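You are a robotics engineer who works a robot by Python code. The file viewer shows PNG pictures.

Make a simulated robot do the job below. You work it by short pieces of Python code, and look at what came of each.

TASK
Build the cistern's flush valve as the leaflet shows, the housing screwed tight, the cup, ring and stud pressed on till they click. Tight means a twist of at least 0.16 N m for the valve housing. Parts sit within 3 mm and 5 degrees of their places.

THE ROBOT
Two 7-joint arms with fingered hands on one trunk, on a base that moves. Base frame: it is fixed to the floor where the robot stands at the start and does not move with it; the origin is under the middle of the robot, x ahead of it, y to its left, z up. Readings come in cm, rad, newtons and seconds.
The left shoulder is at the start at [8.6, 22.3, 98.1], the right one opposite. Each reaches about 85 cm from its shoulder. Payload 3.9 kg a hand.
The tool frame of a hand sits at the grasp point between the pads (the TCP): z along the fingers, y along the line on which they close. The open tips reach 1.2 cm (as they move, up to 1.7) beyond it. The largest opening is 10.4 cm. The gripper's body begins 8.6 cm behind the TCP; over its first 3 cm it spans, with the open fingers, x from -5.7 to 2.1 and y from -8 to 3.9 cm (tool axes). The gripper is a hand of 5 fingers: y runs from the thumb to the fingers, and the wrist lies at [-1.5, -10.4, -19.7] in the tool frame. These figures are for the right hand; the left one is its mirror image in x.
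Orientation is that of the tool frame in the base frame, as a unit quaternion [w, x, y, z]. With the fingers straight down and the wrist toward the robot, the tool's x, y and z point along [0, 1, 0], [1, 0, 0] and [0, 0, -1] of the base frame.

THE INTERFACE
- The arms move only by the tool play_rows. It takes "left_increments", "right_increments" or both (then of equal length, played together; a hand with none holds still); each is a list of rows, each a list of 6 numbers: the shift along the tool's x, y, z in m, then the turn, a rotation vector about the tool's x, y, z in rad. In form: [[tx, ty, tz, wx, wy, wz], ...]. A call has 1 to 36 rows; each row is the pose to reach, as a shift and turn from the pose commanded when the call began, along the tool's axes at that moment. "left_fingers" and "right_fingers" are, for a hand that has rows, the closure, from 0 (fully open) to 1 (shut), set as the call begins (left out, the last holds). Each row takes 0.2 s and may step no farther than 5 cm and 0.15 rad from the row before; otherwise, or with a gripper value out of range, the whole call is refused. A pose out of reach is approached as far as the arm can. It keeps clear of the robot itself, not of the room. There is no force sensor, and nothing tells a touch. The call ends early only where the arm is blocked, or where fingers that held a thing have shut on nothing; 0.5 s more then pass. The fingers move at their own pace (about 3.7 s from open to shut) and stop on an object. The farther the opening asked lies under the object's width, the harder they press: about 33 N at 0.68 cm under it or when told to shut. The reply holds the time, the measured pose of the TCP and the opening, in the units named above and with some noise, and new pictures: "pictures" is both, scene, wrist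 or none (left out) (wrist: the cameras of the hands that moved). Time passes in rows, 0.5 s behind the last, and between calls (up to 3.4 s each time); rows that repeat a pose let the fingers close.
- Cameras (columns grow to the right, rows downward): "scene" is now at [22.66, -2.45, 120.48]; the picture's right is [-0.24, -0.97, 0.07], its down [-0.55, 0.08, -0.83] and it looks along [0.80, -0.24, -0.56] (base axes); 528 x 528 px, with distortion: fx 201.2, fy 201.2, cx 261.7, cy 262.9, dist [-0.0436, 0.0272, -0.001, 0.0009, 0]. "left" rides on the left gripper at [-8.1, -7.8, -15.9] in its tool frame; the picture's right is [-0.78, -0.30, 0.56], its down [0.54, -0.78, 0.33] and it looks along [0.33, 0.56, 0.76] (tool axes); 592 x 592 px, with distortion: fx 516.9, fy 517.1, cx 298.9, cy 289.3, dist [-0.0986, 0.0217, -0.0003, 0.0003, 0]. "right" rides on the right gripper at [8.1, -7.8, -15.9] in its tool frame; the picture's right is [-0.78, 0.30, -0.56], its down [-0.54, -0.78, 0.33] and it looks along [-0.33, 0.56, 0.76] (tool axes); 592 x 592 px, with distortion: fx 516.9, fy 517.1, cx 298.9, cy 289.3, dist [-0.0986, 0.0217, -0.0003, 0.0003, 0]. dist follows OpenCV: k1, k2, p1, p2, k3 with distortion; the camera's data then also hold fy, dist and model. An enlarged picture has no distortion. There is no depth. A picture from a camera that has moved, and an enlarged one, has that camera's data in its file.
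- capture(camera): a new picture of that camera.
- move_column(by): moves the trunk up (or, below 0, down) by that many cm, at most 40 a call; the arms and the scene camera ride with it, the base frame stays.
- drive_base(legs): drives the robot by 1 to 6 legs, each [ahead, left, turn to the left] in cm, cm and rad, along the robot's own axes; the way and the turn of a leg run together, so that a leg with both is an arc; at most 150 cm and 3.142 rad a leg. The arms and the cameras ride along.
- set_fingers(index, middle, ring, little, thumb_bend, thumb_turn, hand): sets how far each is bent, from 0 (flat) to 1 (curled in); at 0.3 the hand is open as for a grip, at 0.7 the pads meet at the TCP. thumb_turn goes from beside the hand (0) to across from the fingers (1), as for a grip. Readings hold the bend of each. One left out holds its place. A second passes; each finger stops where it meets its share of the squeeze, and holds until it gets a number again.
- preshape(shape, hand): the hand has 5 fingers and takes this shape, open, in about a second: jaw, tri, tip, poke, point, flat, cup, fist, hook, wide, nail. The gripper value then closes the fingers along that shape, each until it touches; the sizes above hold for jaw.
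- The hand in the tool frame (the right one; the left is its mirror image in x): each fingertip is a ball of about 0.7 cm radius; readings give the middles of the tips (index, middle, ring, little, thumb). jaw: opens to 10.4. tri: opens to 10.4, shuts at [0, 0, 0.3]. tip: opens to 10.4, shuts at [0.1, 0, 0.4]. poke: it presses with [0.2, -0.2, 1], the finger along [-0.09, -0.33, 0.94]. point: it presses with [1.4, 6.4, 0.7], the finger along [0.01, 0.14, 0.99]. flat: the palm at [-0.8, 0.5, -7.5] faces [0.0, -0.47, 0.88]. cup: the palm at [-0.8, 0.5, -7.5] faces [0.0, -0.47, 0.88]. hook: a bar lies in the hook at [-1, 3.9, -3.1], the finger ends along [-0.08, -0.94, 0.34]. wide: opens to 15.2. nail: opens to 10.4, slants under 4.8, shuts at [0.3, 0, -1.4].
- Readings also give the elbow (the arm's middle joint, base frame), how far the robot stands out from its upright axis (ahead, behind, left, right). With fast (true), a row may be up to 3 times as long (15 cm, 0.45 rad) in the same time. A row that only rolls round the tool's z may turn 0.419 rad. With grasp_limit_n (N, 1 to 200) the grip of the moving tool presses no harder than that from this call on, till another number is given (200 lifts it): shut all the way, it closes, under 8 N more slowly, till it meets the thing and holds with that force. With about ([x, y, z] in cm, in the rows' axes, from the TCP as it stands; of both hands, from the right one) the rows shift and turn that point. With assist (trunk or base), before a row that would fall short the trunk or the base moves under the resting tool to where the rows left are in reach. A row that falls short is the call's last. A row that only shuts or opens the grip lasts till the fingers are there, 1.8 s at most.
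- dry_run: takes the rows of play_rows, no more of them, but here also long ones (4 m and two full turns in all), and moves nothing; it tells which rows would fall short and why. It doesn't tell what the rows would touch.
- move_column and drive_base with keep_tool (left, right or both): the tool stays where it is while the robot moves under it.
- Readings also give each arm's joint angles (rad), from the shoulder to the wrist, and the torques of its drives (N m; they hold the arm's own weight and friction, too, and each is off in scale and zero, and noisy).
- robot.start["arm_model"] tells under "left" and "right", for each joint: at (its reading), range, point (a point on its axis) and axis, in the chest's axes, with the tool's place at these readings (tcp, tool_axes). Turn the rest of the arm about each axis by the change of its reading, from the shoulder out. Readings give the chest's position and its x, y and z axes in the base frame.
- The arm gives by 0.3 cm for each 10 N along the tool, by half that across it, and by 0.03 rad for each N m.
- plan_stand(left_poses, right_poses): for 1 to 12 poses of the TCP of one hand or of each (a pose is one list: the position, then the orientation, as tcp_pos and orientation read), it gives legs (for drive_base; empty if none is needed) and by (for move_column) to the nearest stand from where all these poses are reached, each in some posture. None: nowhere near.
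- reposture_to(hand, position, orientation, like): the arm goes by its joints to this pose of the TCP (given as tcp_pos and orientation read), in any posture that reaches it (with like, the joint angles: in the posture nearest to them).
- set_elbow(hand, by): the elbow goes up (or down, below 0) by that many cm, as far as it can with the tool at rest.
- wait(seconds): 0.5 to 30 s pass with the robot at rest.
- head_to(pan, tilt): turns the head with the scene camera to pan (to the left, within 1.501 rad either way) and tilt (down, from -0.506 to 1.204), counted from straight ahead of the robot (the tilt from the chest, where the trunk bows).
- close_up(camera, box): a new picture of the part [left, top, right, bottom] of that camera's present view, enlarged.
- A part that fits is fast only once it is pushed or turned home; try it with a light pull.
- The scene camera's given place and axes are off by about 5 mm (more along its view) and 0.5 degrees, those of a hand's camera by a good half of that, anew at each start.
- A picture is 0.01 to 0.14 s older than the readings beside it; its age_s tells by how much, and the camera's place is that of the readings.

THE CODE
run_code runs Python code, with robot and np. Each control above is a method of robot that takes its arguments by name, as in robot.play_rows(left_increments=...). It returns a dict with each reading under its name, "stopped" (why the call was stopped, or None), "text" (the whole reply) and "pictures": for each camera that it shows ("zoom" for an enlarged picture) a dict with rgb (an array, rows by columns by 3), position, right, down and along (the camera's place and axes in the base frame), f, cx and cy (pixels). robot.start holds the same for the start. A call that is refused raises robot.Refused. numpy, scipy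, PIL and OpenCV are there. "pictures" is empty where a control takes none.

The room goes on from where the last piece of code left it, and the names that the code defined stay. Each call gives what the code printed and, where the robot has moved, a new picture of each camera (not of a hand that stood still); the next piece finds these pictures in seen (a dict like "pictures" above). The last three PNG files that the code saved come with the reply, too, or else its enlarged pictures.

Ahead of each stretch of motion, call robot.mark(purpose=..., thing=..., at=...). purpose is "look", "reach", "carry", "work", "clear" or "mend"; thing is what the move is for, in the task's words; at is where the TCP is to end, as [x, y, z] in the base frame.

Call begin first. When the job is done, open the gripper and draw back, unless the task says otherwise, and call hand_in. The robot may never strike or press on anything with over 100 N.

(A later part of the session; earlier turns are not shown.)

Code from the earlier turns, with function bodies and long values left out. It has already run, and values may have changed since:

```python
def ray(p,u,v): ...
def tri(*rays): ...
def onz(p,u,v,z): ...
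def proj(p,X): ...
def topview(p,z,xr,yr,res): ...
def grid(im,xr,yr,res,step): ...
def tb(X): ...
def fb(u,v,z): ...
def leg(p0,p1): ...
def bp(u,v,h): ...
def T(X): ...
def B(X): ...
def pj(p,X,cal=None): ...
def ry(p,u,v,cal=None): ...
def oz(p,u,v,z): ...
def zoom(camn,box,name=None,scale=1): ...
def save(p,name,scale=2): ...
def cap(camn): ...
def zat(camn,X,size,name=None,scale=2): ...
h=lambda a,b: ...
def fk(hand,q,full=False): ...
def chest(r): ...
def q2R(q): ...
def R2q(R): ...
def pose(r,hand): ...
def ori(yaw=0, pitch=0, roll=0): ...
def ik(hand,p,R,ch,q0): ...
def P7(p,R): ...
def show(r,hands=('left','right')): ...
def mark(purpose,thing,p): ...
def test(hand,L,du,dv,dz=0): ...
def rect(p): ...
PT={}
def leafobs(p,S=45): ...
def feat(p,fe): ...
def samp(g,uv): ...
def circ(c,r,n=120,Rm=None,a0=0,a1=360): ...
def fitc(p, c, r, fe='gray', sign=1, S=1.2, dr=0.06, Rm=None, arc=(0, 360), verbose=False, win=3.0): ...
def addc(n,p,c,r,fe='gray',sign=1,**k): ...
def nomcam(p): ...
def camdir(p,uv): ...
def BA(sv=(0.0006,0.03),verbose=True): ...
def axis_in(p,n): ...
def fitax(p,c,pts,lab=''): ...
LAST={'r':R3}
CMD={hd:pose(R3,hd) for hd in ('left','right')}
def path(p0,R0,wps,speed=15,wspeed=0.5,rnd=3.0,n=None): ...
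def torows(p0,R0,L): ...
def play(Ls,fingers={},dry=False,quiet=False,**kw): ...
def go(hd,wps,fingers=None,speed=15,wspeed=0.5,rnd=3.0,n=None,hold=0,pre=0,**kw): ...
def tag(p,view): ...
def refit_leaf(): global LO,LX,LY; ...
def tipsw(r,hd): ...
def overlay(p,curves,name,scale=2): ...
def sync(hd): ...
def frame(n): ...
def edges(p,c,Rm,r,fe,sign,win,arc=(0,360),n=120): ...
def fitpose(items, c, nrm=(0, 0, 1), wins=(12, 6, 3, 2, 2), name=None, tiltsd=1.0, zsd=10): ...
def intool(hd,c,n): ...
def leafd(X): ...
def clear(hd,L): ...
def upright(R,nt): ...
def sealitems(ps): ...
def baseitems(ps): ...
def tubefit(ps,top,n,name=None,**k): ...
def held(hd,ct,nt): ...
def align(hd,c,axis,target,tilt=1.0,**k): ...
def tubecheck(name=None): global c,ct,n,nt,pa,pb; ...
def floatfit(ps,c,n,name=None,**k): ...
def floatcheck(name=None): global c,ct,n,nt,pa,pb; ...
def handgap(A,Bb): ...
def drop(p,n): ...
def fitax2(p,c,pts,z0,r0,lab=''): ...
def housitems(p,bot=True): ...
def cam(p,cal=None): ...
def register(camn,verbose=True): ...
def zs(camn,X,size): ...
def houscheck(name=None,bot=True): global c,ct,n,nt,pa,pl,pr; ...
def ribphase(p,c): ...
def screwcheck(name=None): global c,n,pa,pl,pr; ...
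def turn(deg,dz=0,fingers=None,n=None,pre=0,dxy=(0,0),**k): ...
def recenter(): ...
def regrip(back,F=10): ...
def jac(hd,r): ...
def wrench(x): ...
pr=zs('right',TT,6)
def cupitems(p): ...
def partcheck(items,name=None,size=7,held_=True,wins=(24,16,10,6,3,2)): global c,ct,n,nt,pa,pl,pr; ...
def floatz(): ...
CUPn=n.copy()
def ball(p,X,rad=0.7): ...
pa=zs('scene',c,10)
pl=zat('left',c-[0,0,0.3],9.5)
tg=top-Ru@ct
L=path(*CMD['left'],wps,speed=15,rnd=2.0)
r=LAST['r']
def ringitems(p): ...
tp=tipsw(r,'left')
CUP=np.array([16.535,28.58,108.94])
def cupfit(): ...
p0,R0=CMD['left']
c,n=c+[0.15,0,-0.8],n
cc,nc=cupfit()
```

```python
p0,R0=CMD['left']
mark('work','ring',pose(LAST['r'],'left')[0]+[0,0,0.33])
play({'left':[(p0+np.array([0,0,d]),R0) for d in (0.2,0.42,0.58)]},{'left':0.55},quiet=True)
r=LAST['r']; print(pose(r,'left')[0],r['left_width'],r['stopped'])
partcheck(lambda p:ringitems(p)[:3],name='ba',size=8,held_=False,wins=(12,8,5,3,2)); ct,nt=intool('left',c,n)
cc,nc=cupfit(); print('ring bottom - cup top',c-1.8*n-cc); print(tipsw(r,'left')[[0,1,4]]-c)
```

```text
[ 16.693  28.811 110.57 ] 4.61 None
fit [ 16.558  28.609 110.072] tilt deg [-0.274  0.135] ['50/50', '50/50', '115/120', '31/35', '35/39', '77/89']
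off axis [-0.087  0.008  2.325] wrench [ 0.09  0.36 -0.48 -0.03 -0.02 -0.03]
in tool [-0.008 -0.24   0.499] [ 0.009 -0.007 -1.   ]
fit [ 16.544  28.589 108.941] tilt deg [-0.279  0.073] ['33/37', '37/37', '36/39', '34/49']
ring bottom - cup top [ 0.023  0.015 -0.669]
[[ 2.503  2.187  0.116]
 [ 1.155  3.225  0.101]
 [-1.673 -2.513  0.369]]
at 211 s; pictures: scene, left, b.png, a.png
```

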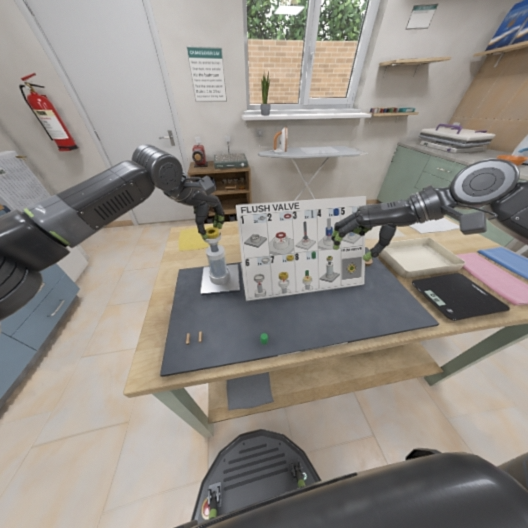

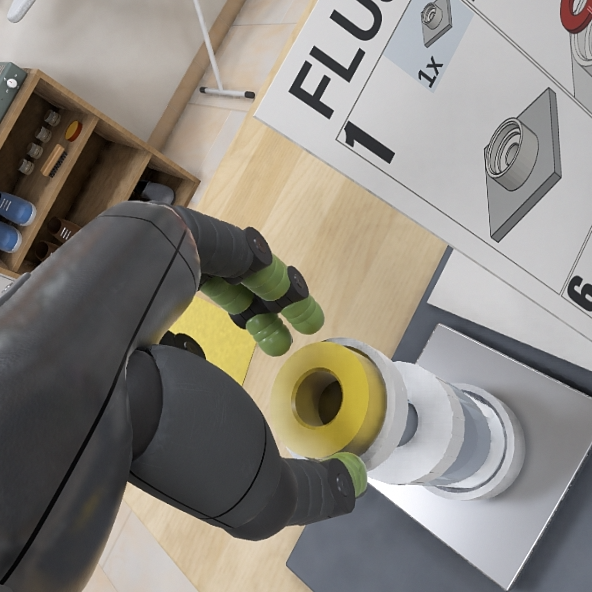

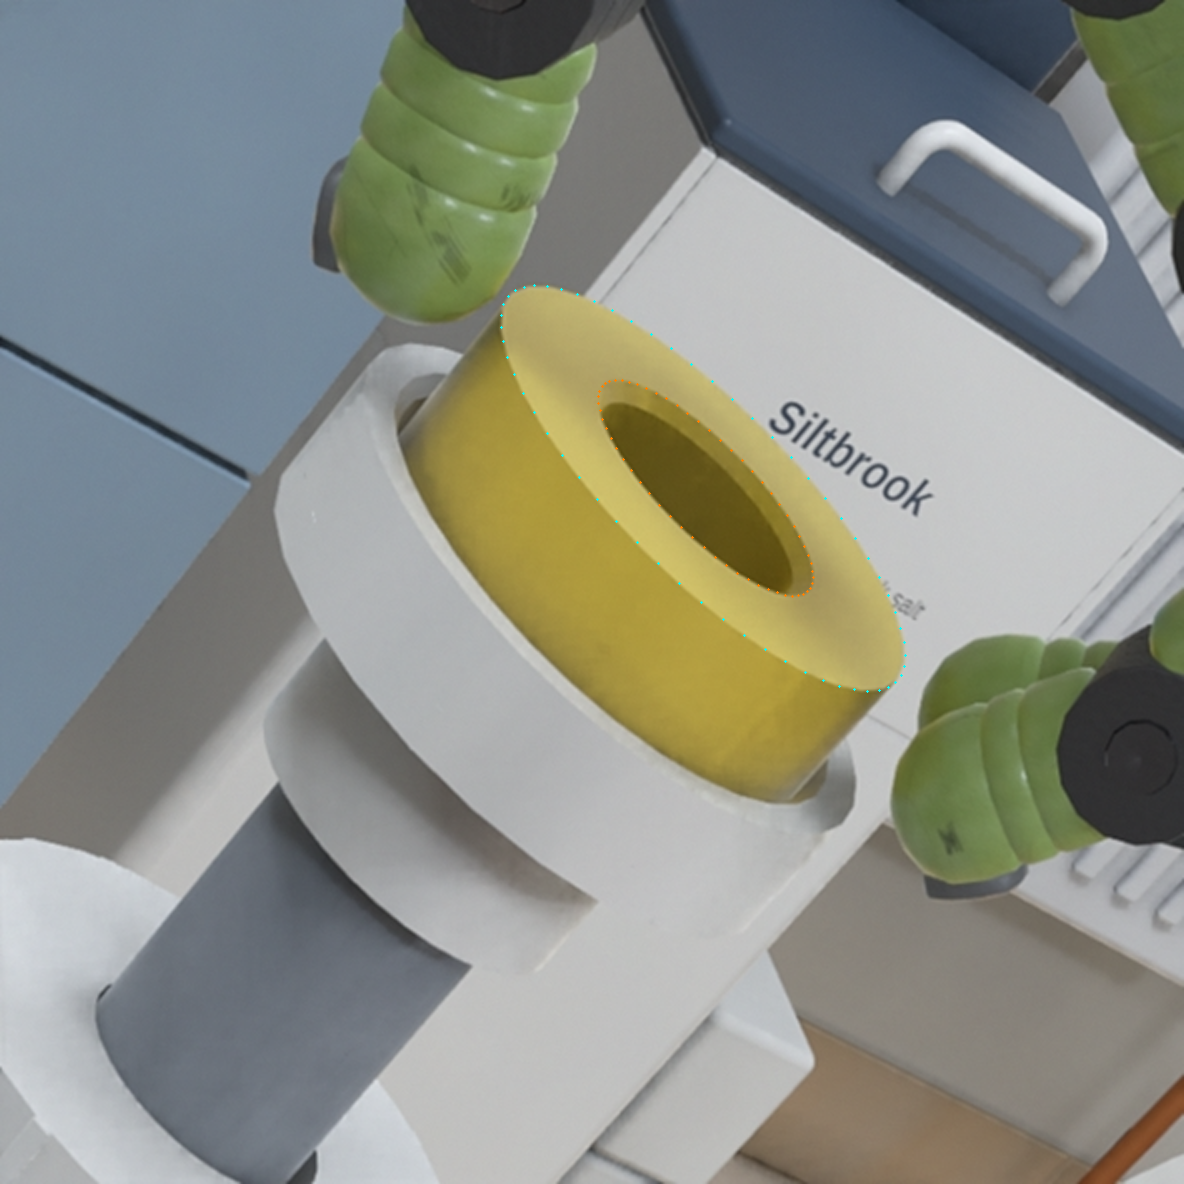

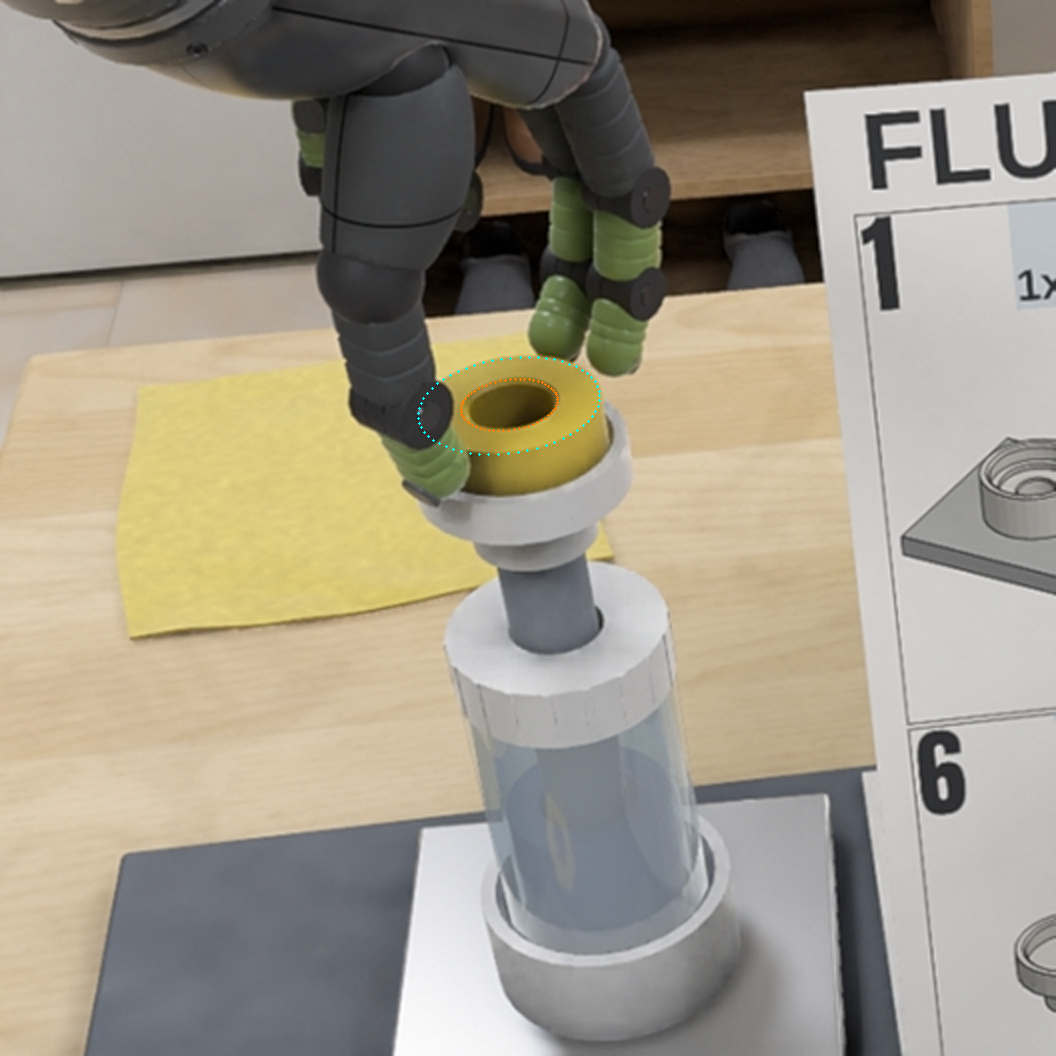

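```python
p0,R0=CMD['left']
p1=p0+np.array([-0.03,-0.10,-0.22])
mark('work','ring',pose(LAST['r'],'left')[0]+[0,-0.1,-0.5])
play({'left':[(p1,R0)]*4},{'left':1.0},quiet=True,grasp_limit_n=20)
r=LAST['r']; print(pose(r,'left')[0],r['left_width'],r['stopped'])
partcheck(lambda p:ringitems(p)[:3],name='ba',size=8,held_=False,wins=(16,10,5,3,2)); ct,nt=intool('left',c,n)
cc,nc=cupfit(); print('ring bottom - cup top',c-1.8*n-cc); print(tipsw(r,'left')[[0,1,4]]-c)
if r['left_width']>3.0:
    play({'left':[(p1+np.array([0,0,-d]),R0) for d in (0.2,0.4,0.6,0.8)]},quiet=True)
    r=LAST['r']; print(pose(r,'left')[0],r['left_width'],r['stopped'])
    partcheck(lambda p:ringitems(p)[:3],name='ca',size=8,held_=False,wins=(16,10,5,3,2)); ct,nt=intool('left',c,n)
    cc,nc=cupfit(); print('ring bottom - cup top',c-1.8*n-cc); print(tipsw(r,'left')[[0,1,4]]-c)
```

```text
[ 16.647  28.668 110.34 ] 3.52 None
fit [ 16.648  28.767 110.076] tilt deg [0.153 0.701] ['42/43', '44/44', '117/120', '22/27', '31/34', '83/92']
off axis [0.003 0.167 2.329] wrench [ 0.39  0.12 -1.12  0.06  0.03  0.06]
in tool [0.055 0.084 0.264] [ 0.008  0.005 -1.   ]
fit [ 16.655  28.724 108.972] tilt deg [-0.279  0.073] ['39/43', '33/36', '22/31', '50/50']
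ring bottom - cup top [-0.012  0.022 -0.696]
[[ 2.111  1.282 -0.144]
 [ 0.739  2.423 -0.109]
 [-1.486 -2.286 -0.059]]
[ 16.532  28.596 110.13 ] 3.44 None
fit [ 16.65   28.638 109.989] tilt deg [0.176 0.361] ['42/42', '44/44', '114/117', '26/31', '33/39', '101/109']
off axis [0.004 0.038 2.242] wrench [ 0.53  0.92 -9.93 -0.04 -0.01 -0.03]
in tool [-0.072  0.102  0.142] [ 0.004  0.011 -1.   ]
fit [ 16.648  28.666 108.966] tilt deg [-0.279  0.073] ['44/45', '36/38', '26/29', '48/49']
ring bottom - cup top [-0.004 -0.039 -0.777]
[[ 1.995  1.346 -0.242]
 [ 0.62   2.484 -0.207]
 [-1.608 -2.16  -0.118]]
at 213 s; pictures: scene, left, b.png, c.png, a.png
```

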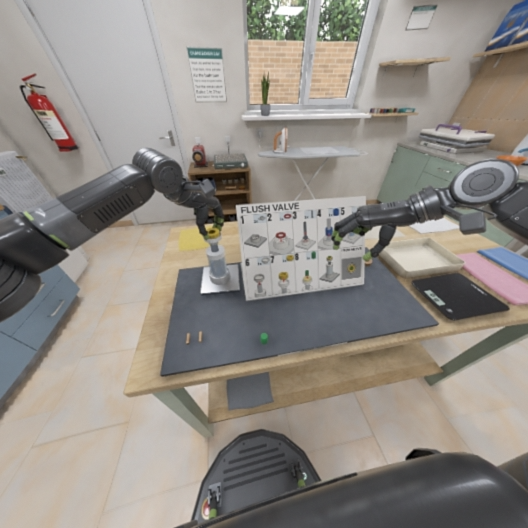

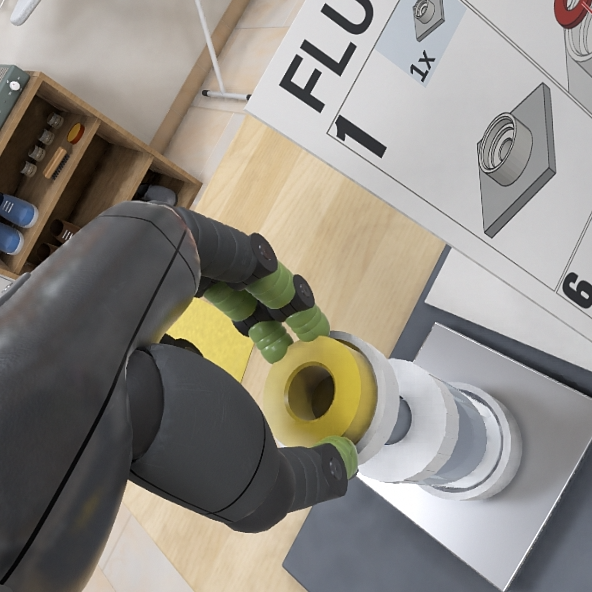

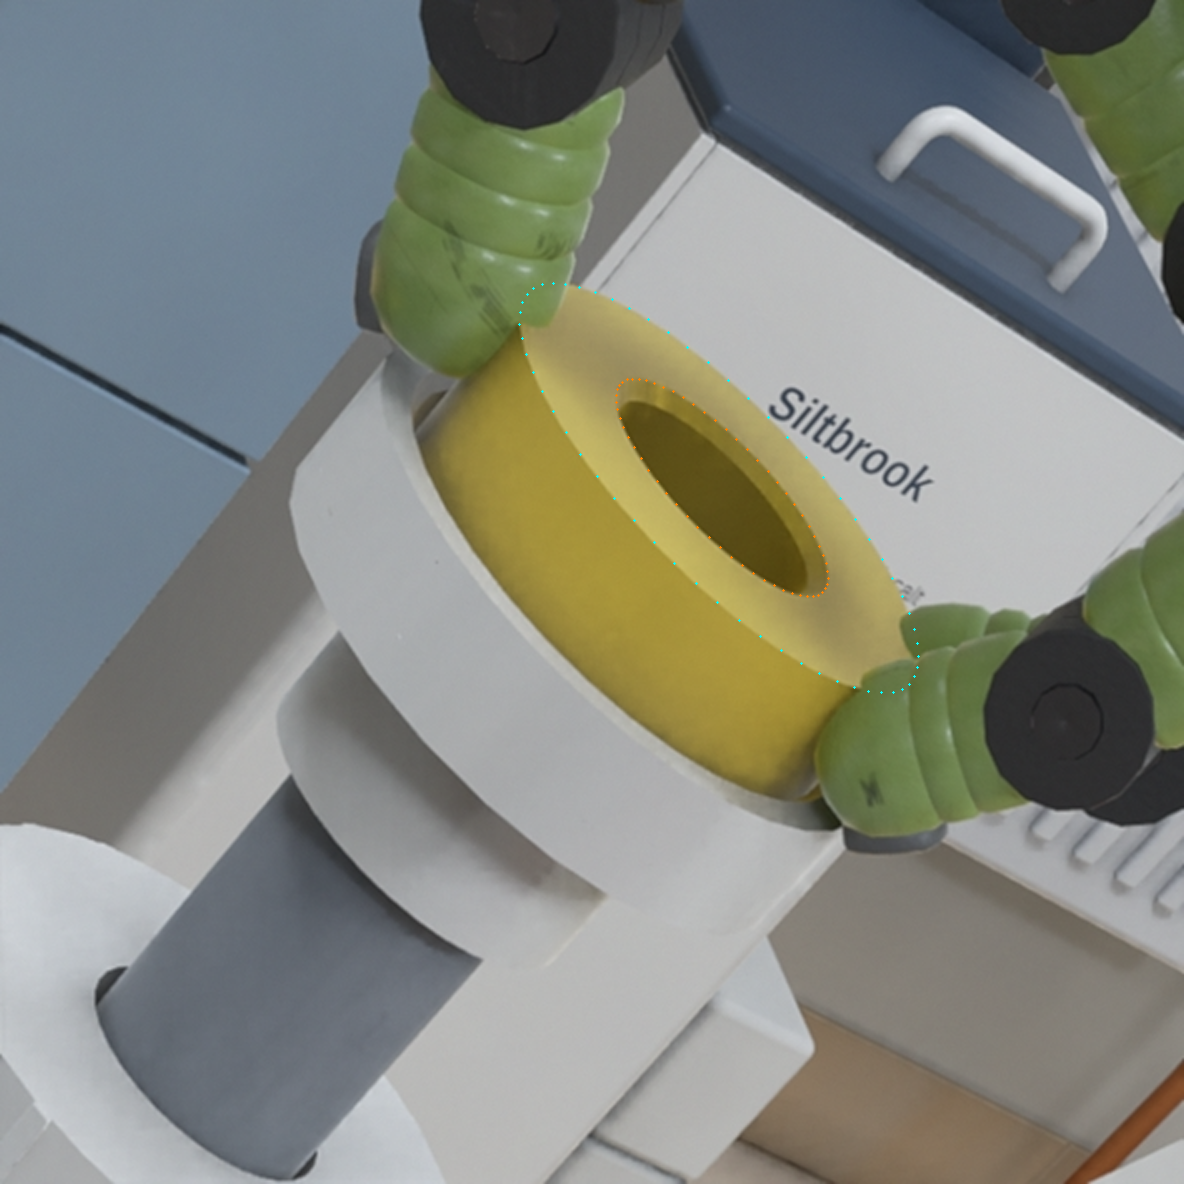

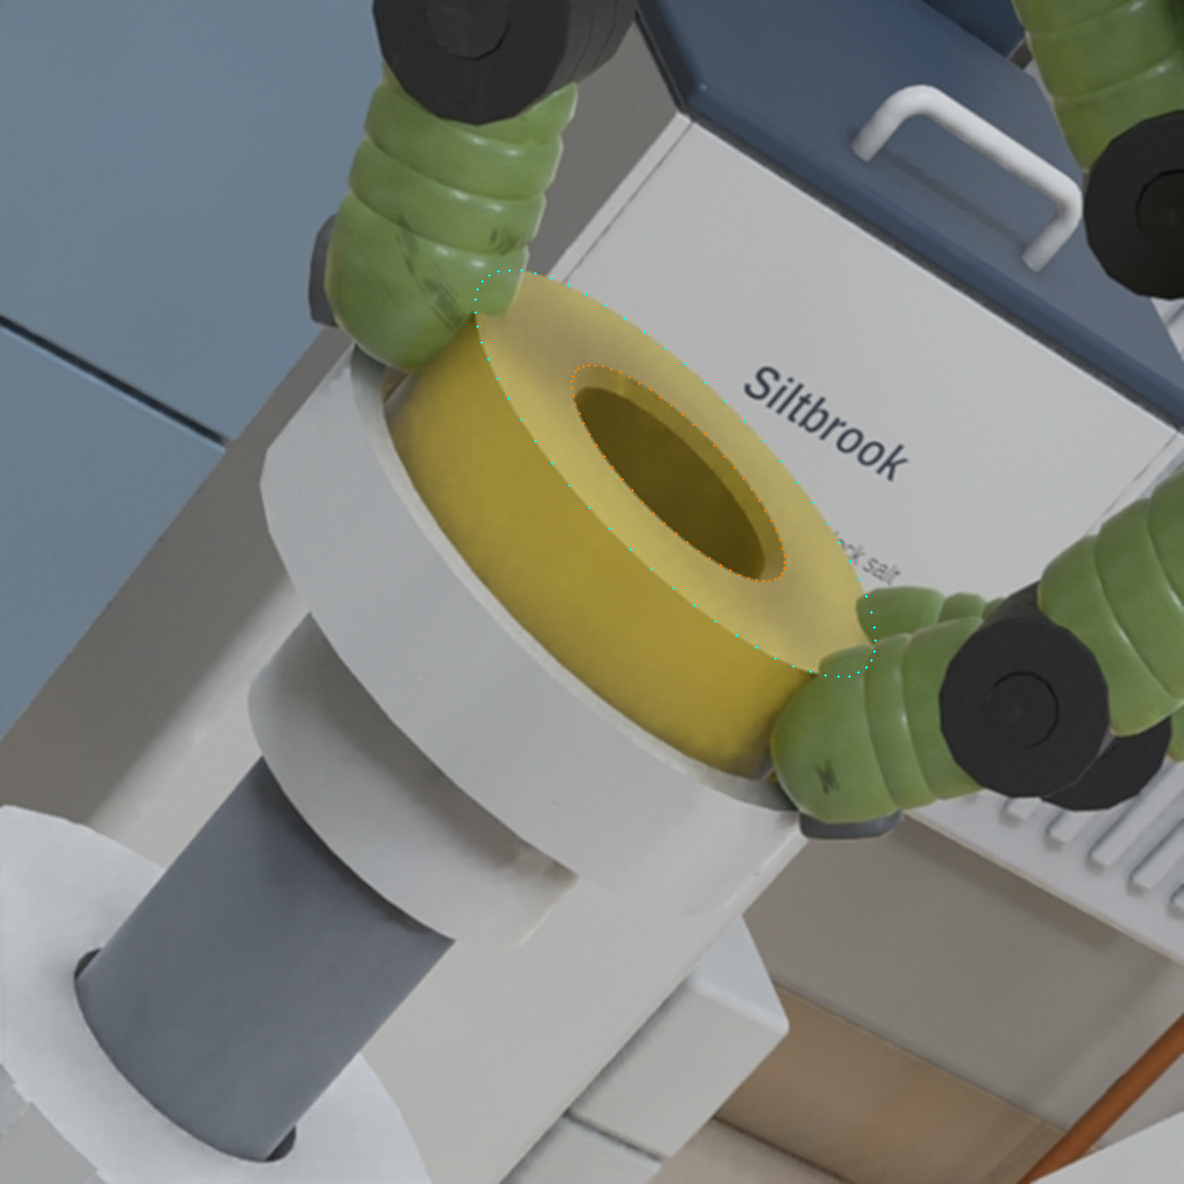

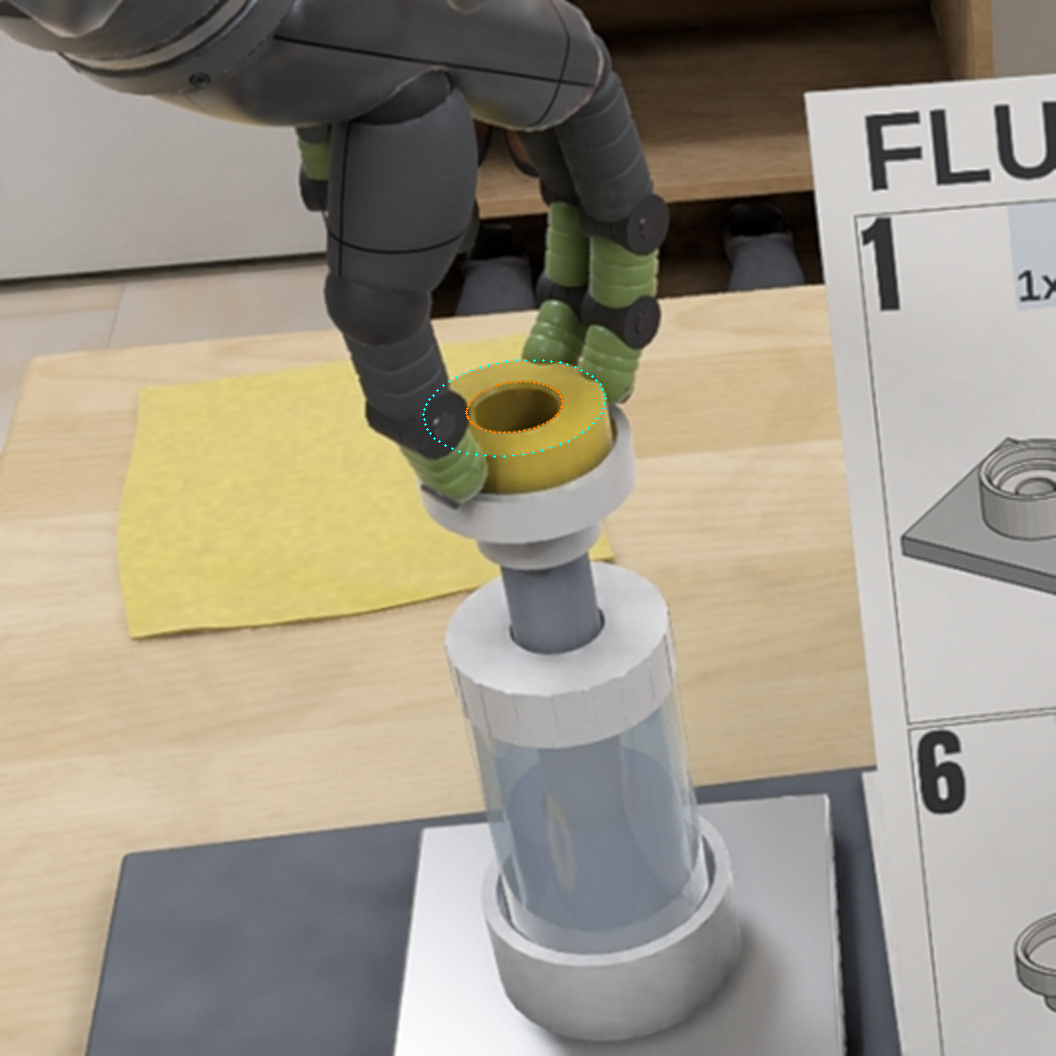

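```python
p0,R0=CMD['left']
mark('work','ring',pose(LAST['r'],'left')[0]+[0,0,0.35])
play({'left':[(p0+np.array([0,0,d]),R0) for d in (-0.12,-0.25)]},quiet=True)
r=LAST['r']; print(pose(r,'left')[0],r['left_width'],r['stopped'])
partcheck(lambda p:ringitems(p)[:3],size=8,held_=False,wins=(16,10,5,3,2))
cc,nc=cupfit(); print('ring bottom - cup top',c-1.8*n-cc); print(tipsw(r,'left')[[0,1,4]]-c)
play({'left':[(p0+np.array([0,0,d]),R0) for d in (0.1,0.45,0.75,1.0)]},quiet=True)
r=LAST['r']; print(pose(r,'left')[0],r['left_width'],r['stopped'])
c=c+[0,0,0.3]
partcheck(lambda p:ringitems(p)[:3],name='ba',size=8,held_=False,wins=(20,10,5,3,2)); ct,nt=intool('left',c,n)
floatz();
```

```text
[ 16.535  28.551 110.1  ] 3.45 None
fit [ 16.657  28.629 109.948] tilt deg [0.255 0.235] ['43/43', '44/44', '108/118', '32/39', '29/36', '91/106']
off axis [0.012 0.029 2.202] wrench [  0.95  -0.29 -13.32   0.03  -0.02   0.06]
fit [ 16.652  28.664 108.922] tilt deg [-0.279  0.073] ['42/45', '37/41', '30/31', '42/48']
ring bottom - cup top [-0.003 -0.042 -0.774]
[[ 1.994  1.308 -0.225]
 [ 0.626  2.457 -0.115]
 [-1.616 -2.191 -0.118]]
[ 16.673  28.679 110.37 ] 3.38 None
fit [ 16.548  28.69  110.129] tilt deg [-0.328  0.7  ] ['43/43', '44/44', '112/115', '21/31', '35/38', '84/94']
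off axis [-0.097  0.09   2.382] wrench [ 0.    0.33 -0.02  0.01 -0.01  0.02]
in tool [ 0.107 -0.063  0.242] [ 0.015  0.004 -1.   ]
right float top z 97.12 score 19.5
scene float top z 97.14 score 7.7
at 215 s; pictures: scene, b.png, a.png
```

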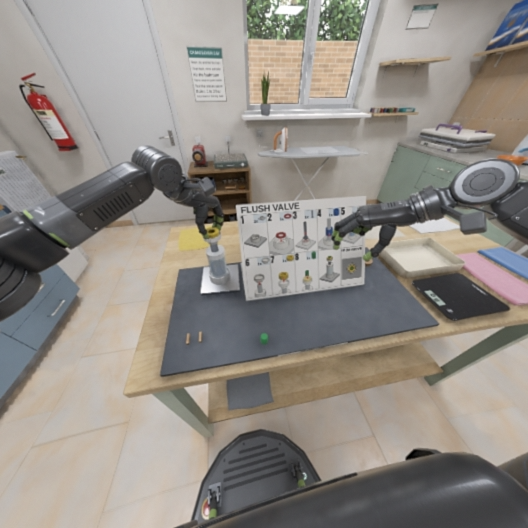

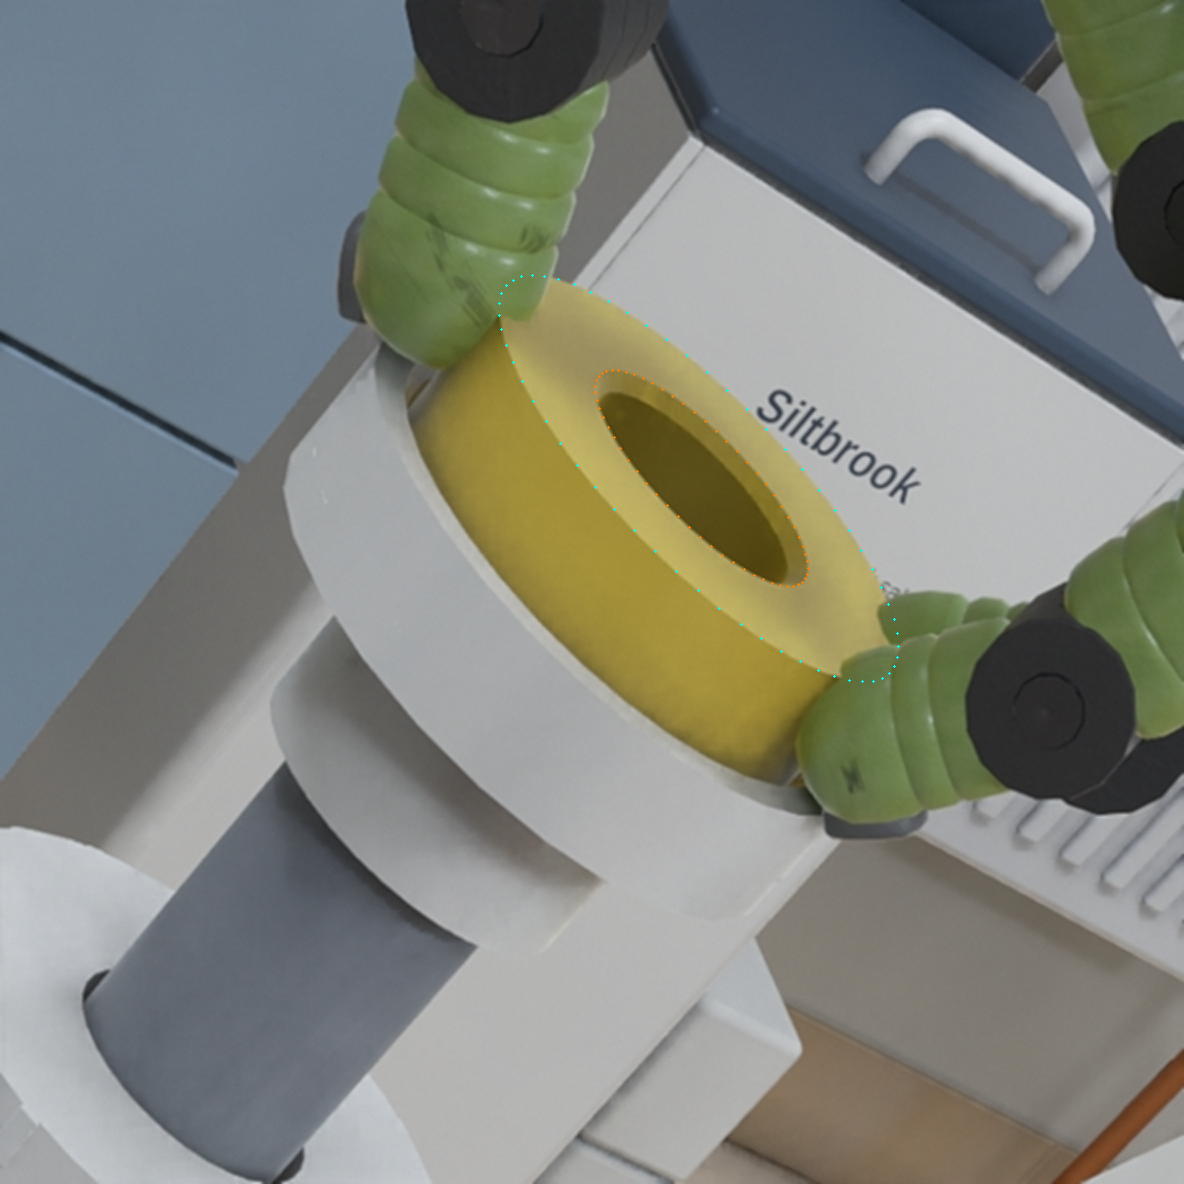

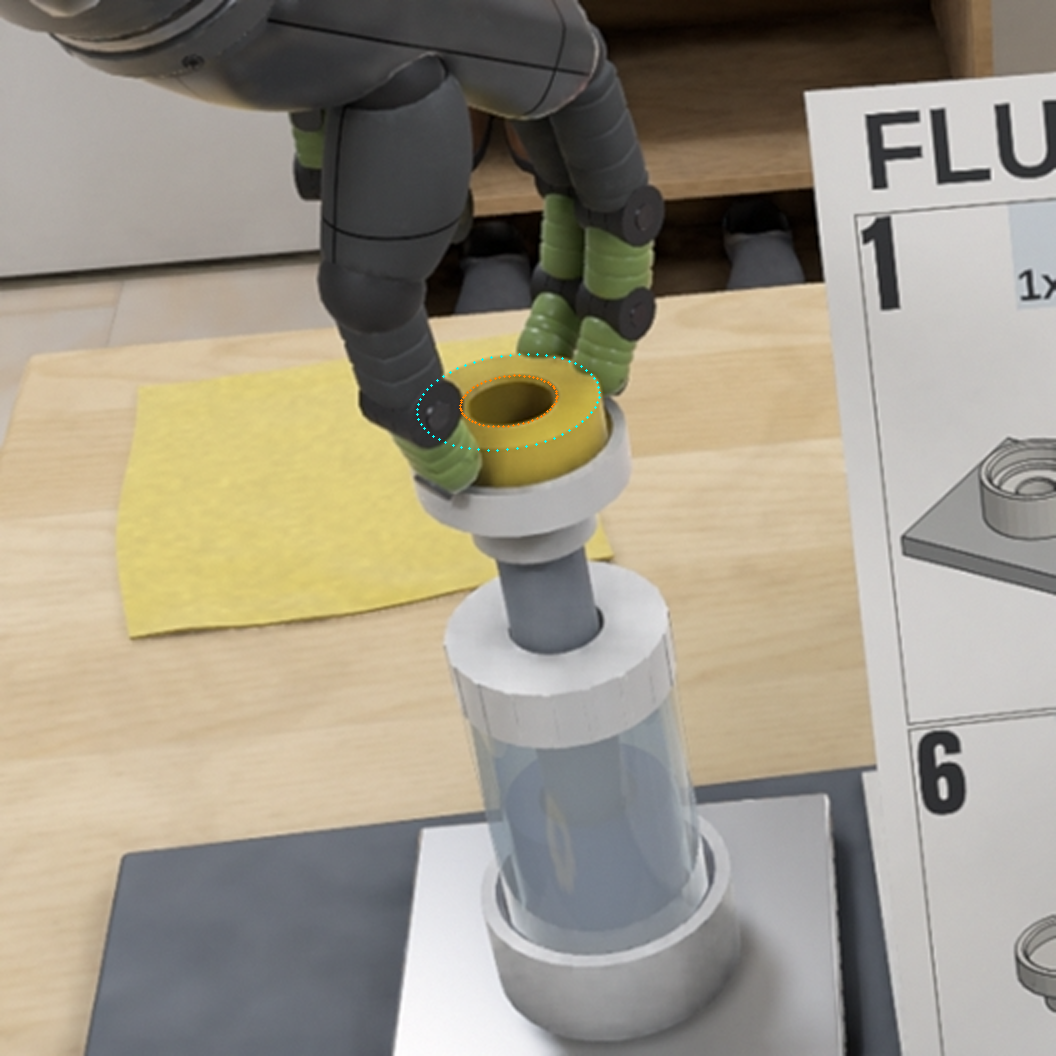

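```python
for i in range(2):
    partcheck(lambda p:ringitems(p)[:3],size=8,held_=False,wins=(10,5,3,2))
    cc,nc=fitpose([(pr,0,2.70,'gray',0,'near'),(pr,-1.2,2.70,'gray',0,'near'),(pa,0,2.70,'gray',0,'near'),(pa,-1.2,2.70,'gray',0,'near')],c-n*1.02,n,wins=(10,5,3,2),tiltsd=1e-4,name='ba')
    print('ring bottom - cup top',c-1.8*n-cc)
stud=np.array(PT['stud'],float)
ps=zs('scene',stud-[0,0,1.4],6)
def studitems(p): return [(p,0,0.855,'green',1,'far'),(p,0,0.855,'gray',0,'near'),(p,-2.85,1.0,'green',1,'near')]
fitpose(studitems(ps),stud,tiltsd=1e-5,zsd=1e-4,name='c')
```

```text
fit [ 16.548  28.691 110.128] tilt deg [-0.331  0.693] ['42/42', '44/44', '112/116', '21/31', '37/39', '86/96']
off axis [-0.097  0.091  2.382] wrench [ 0.    0.33 -0.02  0.01 -0.01  0.02]
fit [ 16.557  28.683 109.121] tilt deg [-0.331  0.692] ['36/39', '40/41', '29/30', '42/49']
ring bottom - cup top [ 0.002 -0.013 -0.792]
fit [ 16.55   28.689 110.129] tilt deg [-0.331  0.701] ['42/42', '44/44', '112/117', '19/29', '33/38', '86/96']
off axis [-0.096  0.089  2.382] wrench [ 0.    0.33 -0.02  0.01 -0.01  0.02]
fit [ 16.554  28.684 109.119] tilt deg [-0.331  0.701] ['37/39', '39/41', '28/29', '40/49']
ring bottom - cup top [ 0.006 -0.016 -0.79 ]
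fit [27.866  3.19  92.15 ] tilt deg [-0. -0.] ['42/50', '50/50', '16/38']
at 215 s; pictures: b.png, a.png, c.png
```

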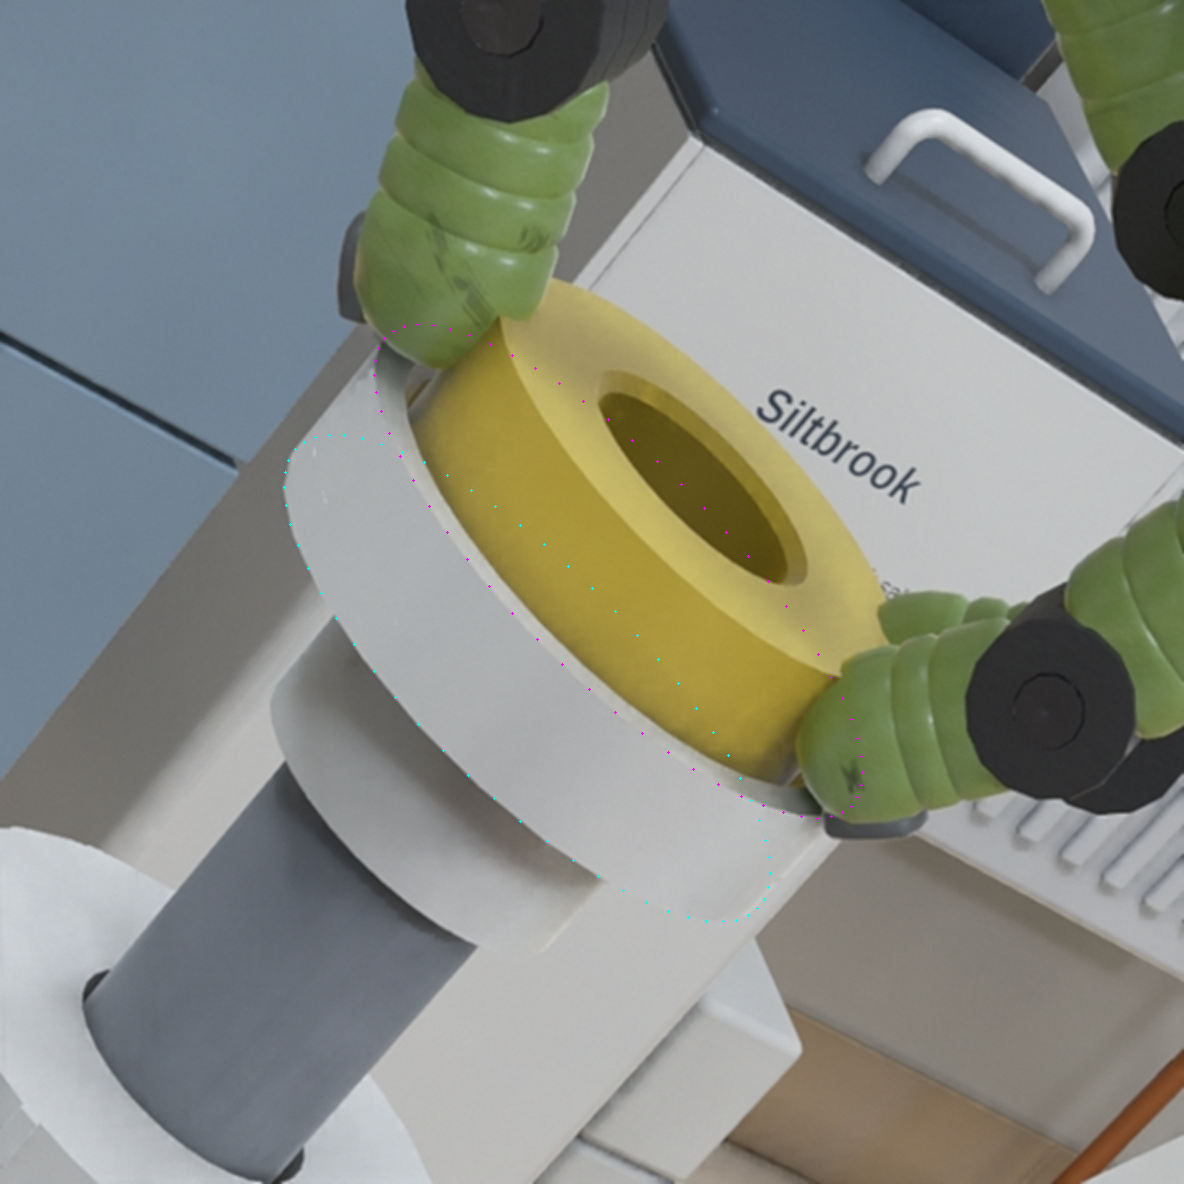

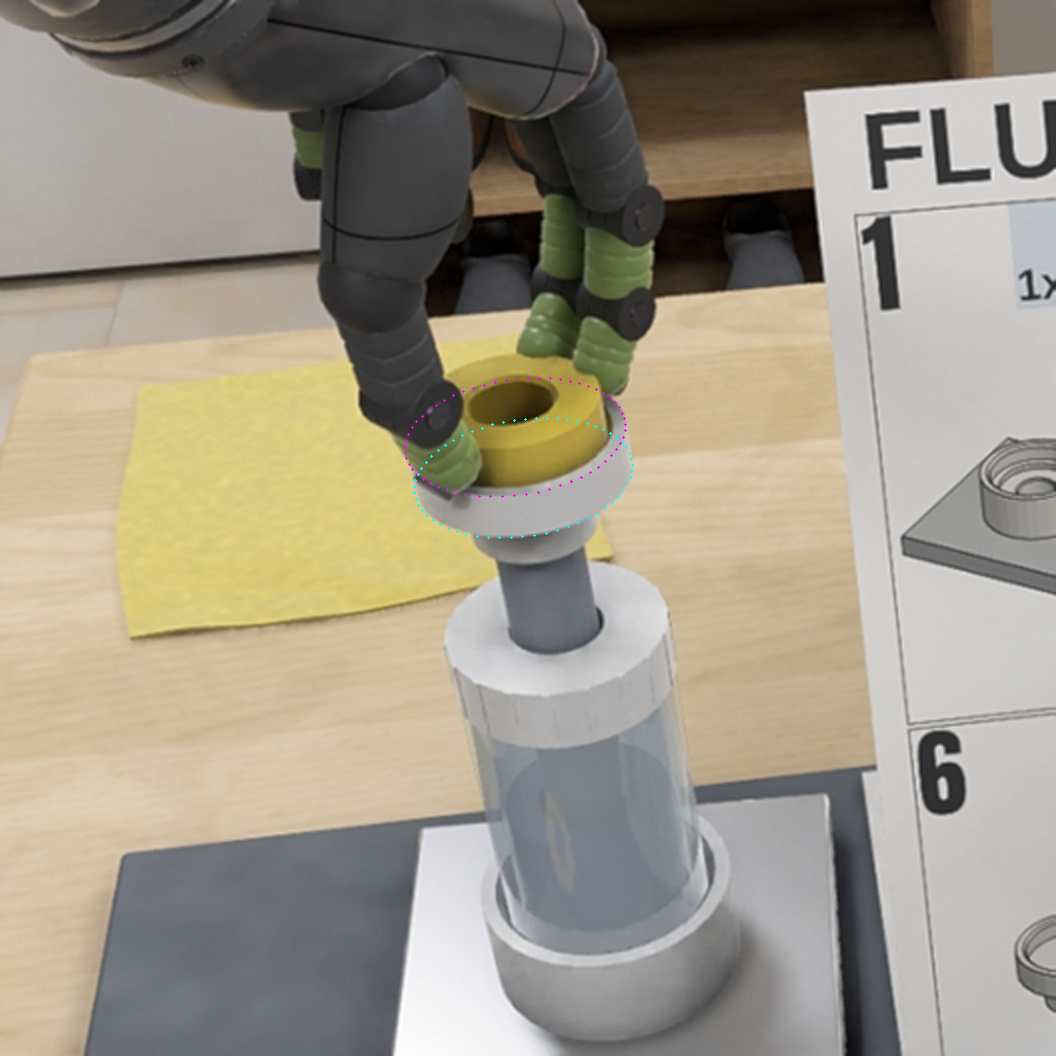

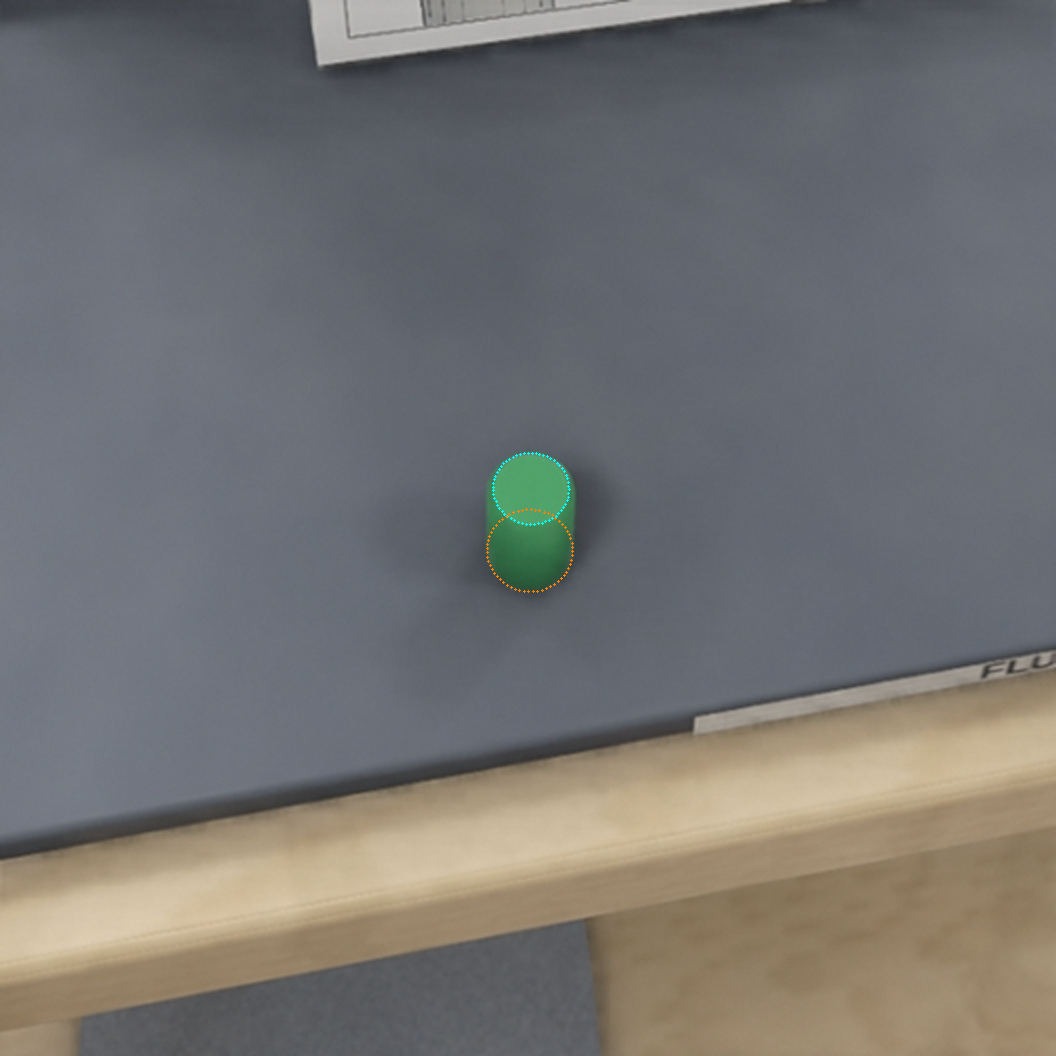

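```python
p0,R0=CMD['left']
tgt=p0+np.array([0.06,-0.06,-0.27])
mark('work','ring',pose(LAST['r'],'left')[0]+tgt-p0)
go('left',[(tgt,None)],n=2,quiet=True)
print(pose(LAST['r'],'left')[0],np.round(wrench(LAST['r']),2))
mark('clear','ring',pose(LAST['r'],'left')[0])
play({'left':[CMD['left']]},{'left':0.50},quiet=True)
print('w',LAST['r']['left_width'],pose(LAST['r'],'left')[0])
sync('left'); p0=CMD['left'][0]
for yaw in (-35,-45,-55):
    Rs_=ori(yaw,0,0)
    wps=[(np.r_[p0[:2],113.6],None),(np.array([16.5,18.5,113.0]),ori(-35,0,0)),(np.array([26.5,4.8,101]),Rs_),(stud+[0,0,3.0],Rs_)]
    L=path(*CMD['left'],wps,speed=17,rnd=2.0)
    clear('left',L); play({'left':L},dry=True)
print(np.round([p for p,R in L],1))
c=np.array([16.6,28.62,109.95]); n=np.array([0,0,1.])
partcheck(lambda p:ringitems(p)[:3],name='ba',size=8,held_=False,wins=(16,10,5,3,2)); RING=c.copy(); RINGn=n.copy(); floatz();
```

```text
[ 16.595  28.592 110.23 ] [-0.48  0.49 -1.19 -0.05 -0.04 -0.06]
w 5.25 [ 16.597  28.623 110.2  ]
leaflet clearance (cm,row,sphere) (np.float64(3.1), 0, 0)
16 every row is in reach
left fingertips at the last pose, as now bent (base frame): [[95.7, -15.1, 94.7], [94.0, -14.5, 94.7], [91.5, -18.2, 100.8], [90.4, -18.0, 101.3], [93.3, -21.4, 94.8]]
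leaflet clearance (cm,row,sphere) (np.float64(3.1), 0, 0)
16 every row is in reach
left fingertips at the last pose, as now bent (base frame): [[96.2, -15.4, 94.7], [94.6, -14.6, 94.7], [91.5, -17.7, 100.8], [90.5, -17.4, 101.3], [92.7, -21.2, 94.8]]
leaflet clearance (cm,row,sphere) (np.float64(3.1), 0, 0)
16 every row is in reach
left fingertips at the last pose, as now bent (base frame): [[96.6, -15.8, 94.7], [95.2, -14.7, 94.7], [91.6, -17.3, 100.8], [90.6, -16.8, 101.3], [92.2, -20.9, 94.8]]
[[ 16.6  28.6 110.7]
 [ 16.6  28.6 112. ]
 [ 16.6  27.8 113.3]
 [ 16.6  25.1 113.4]
 [ 16.5  21.7 113.2]
 [ 16.8  18.6 112.7]
 [ 18.1  16.3 111. ]
 [ 19.7  14.1 109.1]
 [ 21.3  11.9 107.2]
 [ 22.9   9.7 105.3]
 [ 24.5   7.5 103.4]
 [ 26.1   5.4 101.4]
 [ 27.    4.2  98.9]
 [ 27.5   3.7  96.9]
 [ 27.7   3.3  95.6]
 [ 27.9   3.2  95.1]]
fit [ 16.594  28.526 109.99 ] tilt deg [-0.314  0.135] ['50/50', '50/50', '114/119', '36/37', '38/41', '85/88']
off axis [-0.051 -0.075  2.244] wrench [ 0.08  0.27 -0.2   0.    0.   -0.08]
right float top z 96.98 score 18.0
scene float top z 96.98 score 7.7
at 218 s; pictures: scene, left, b.png, a.png
```

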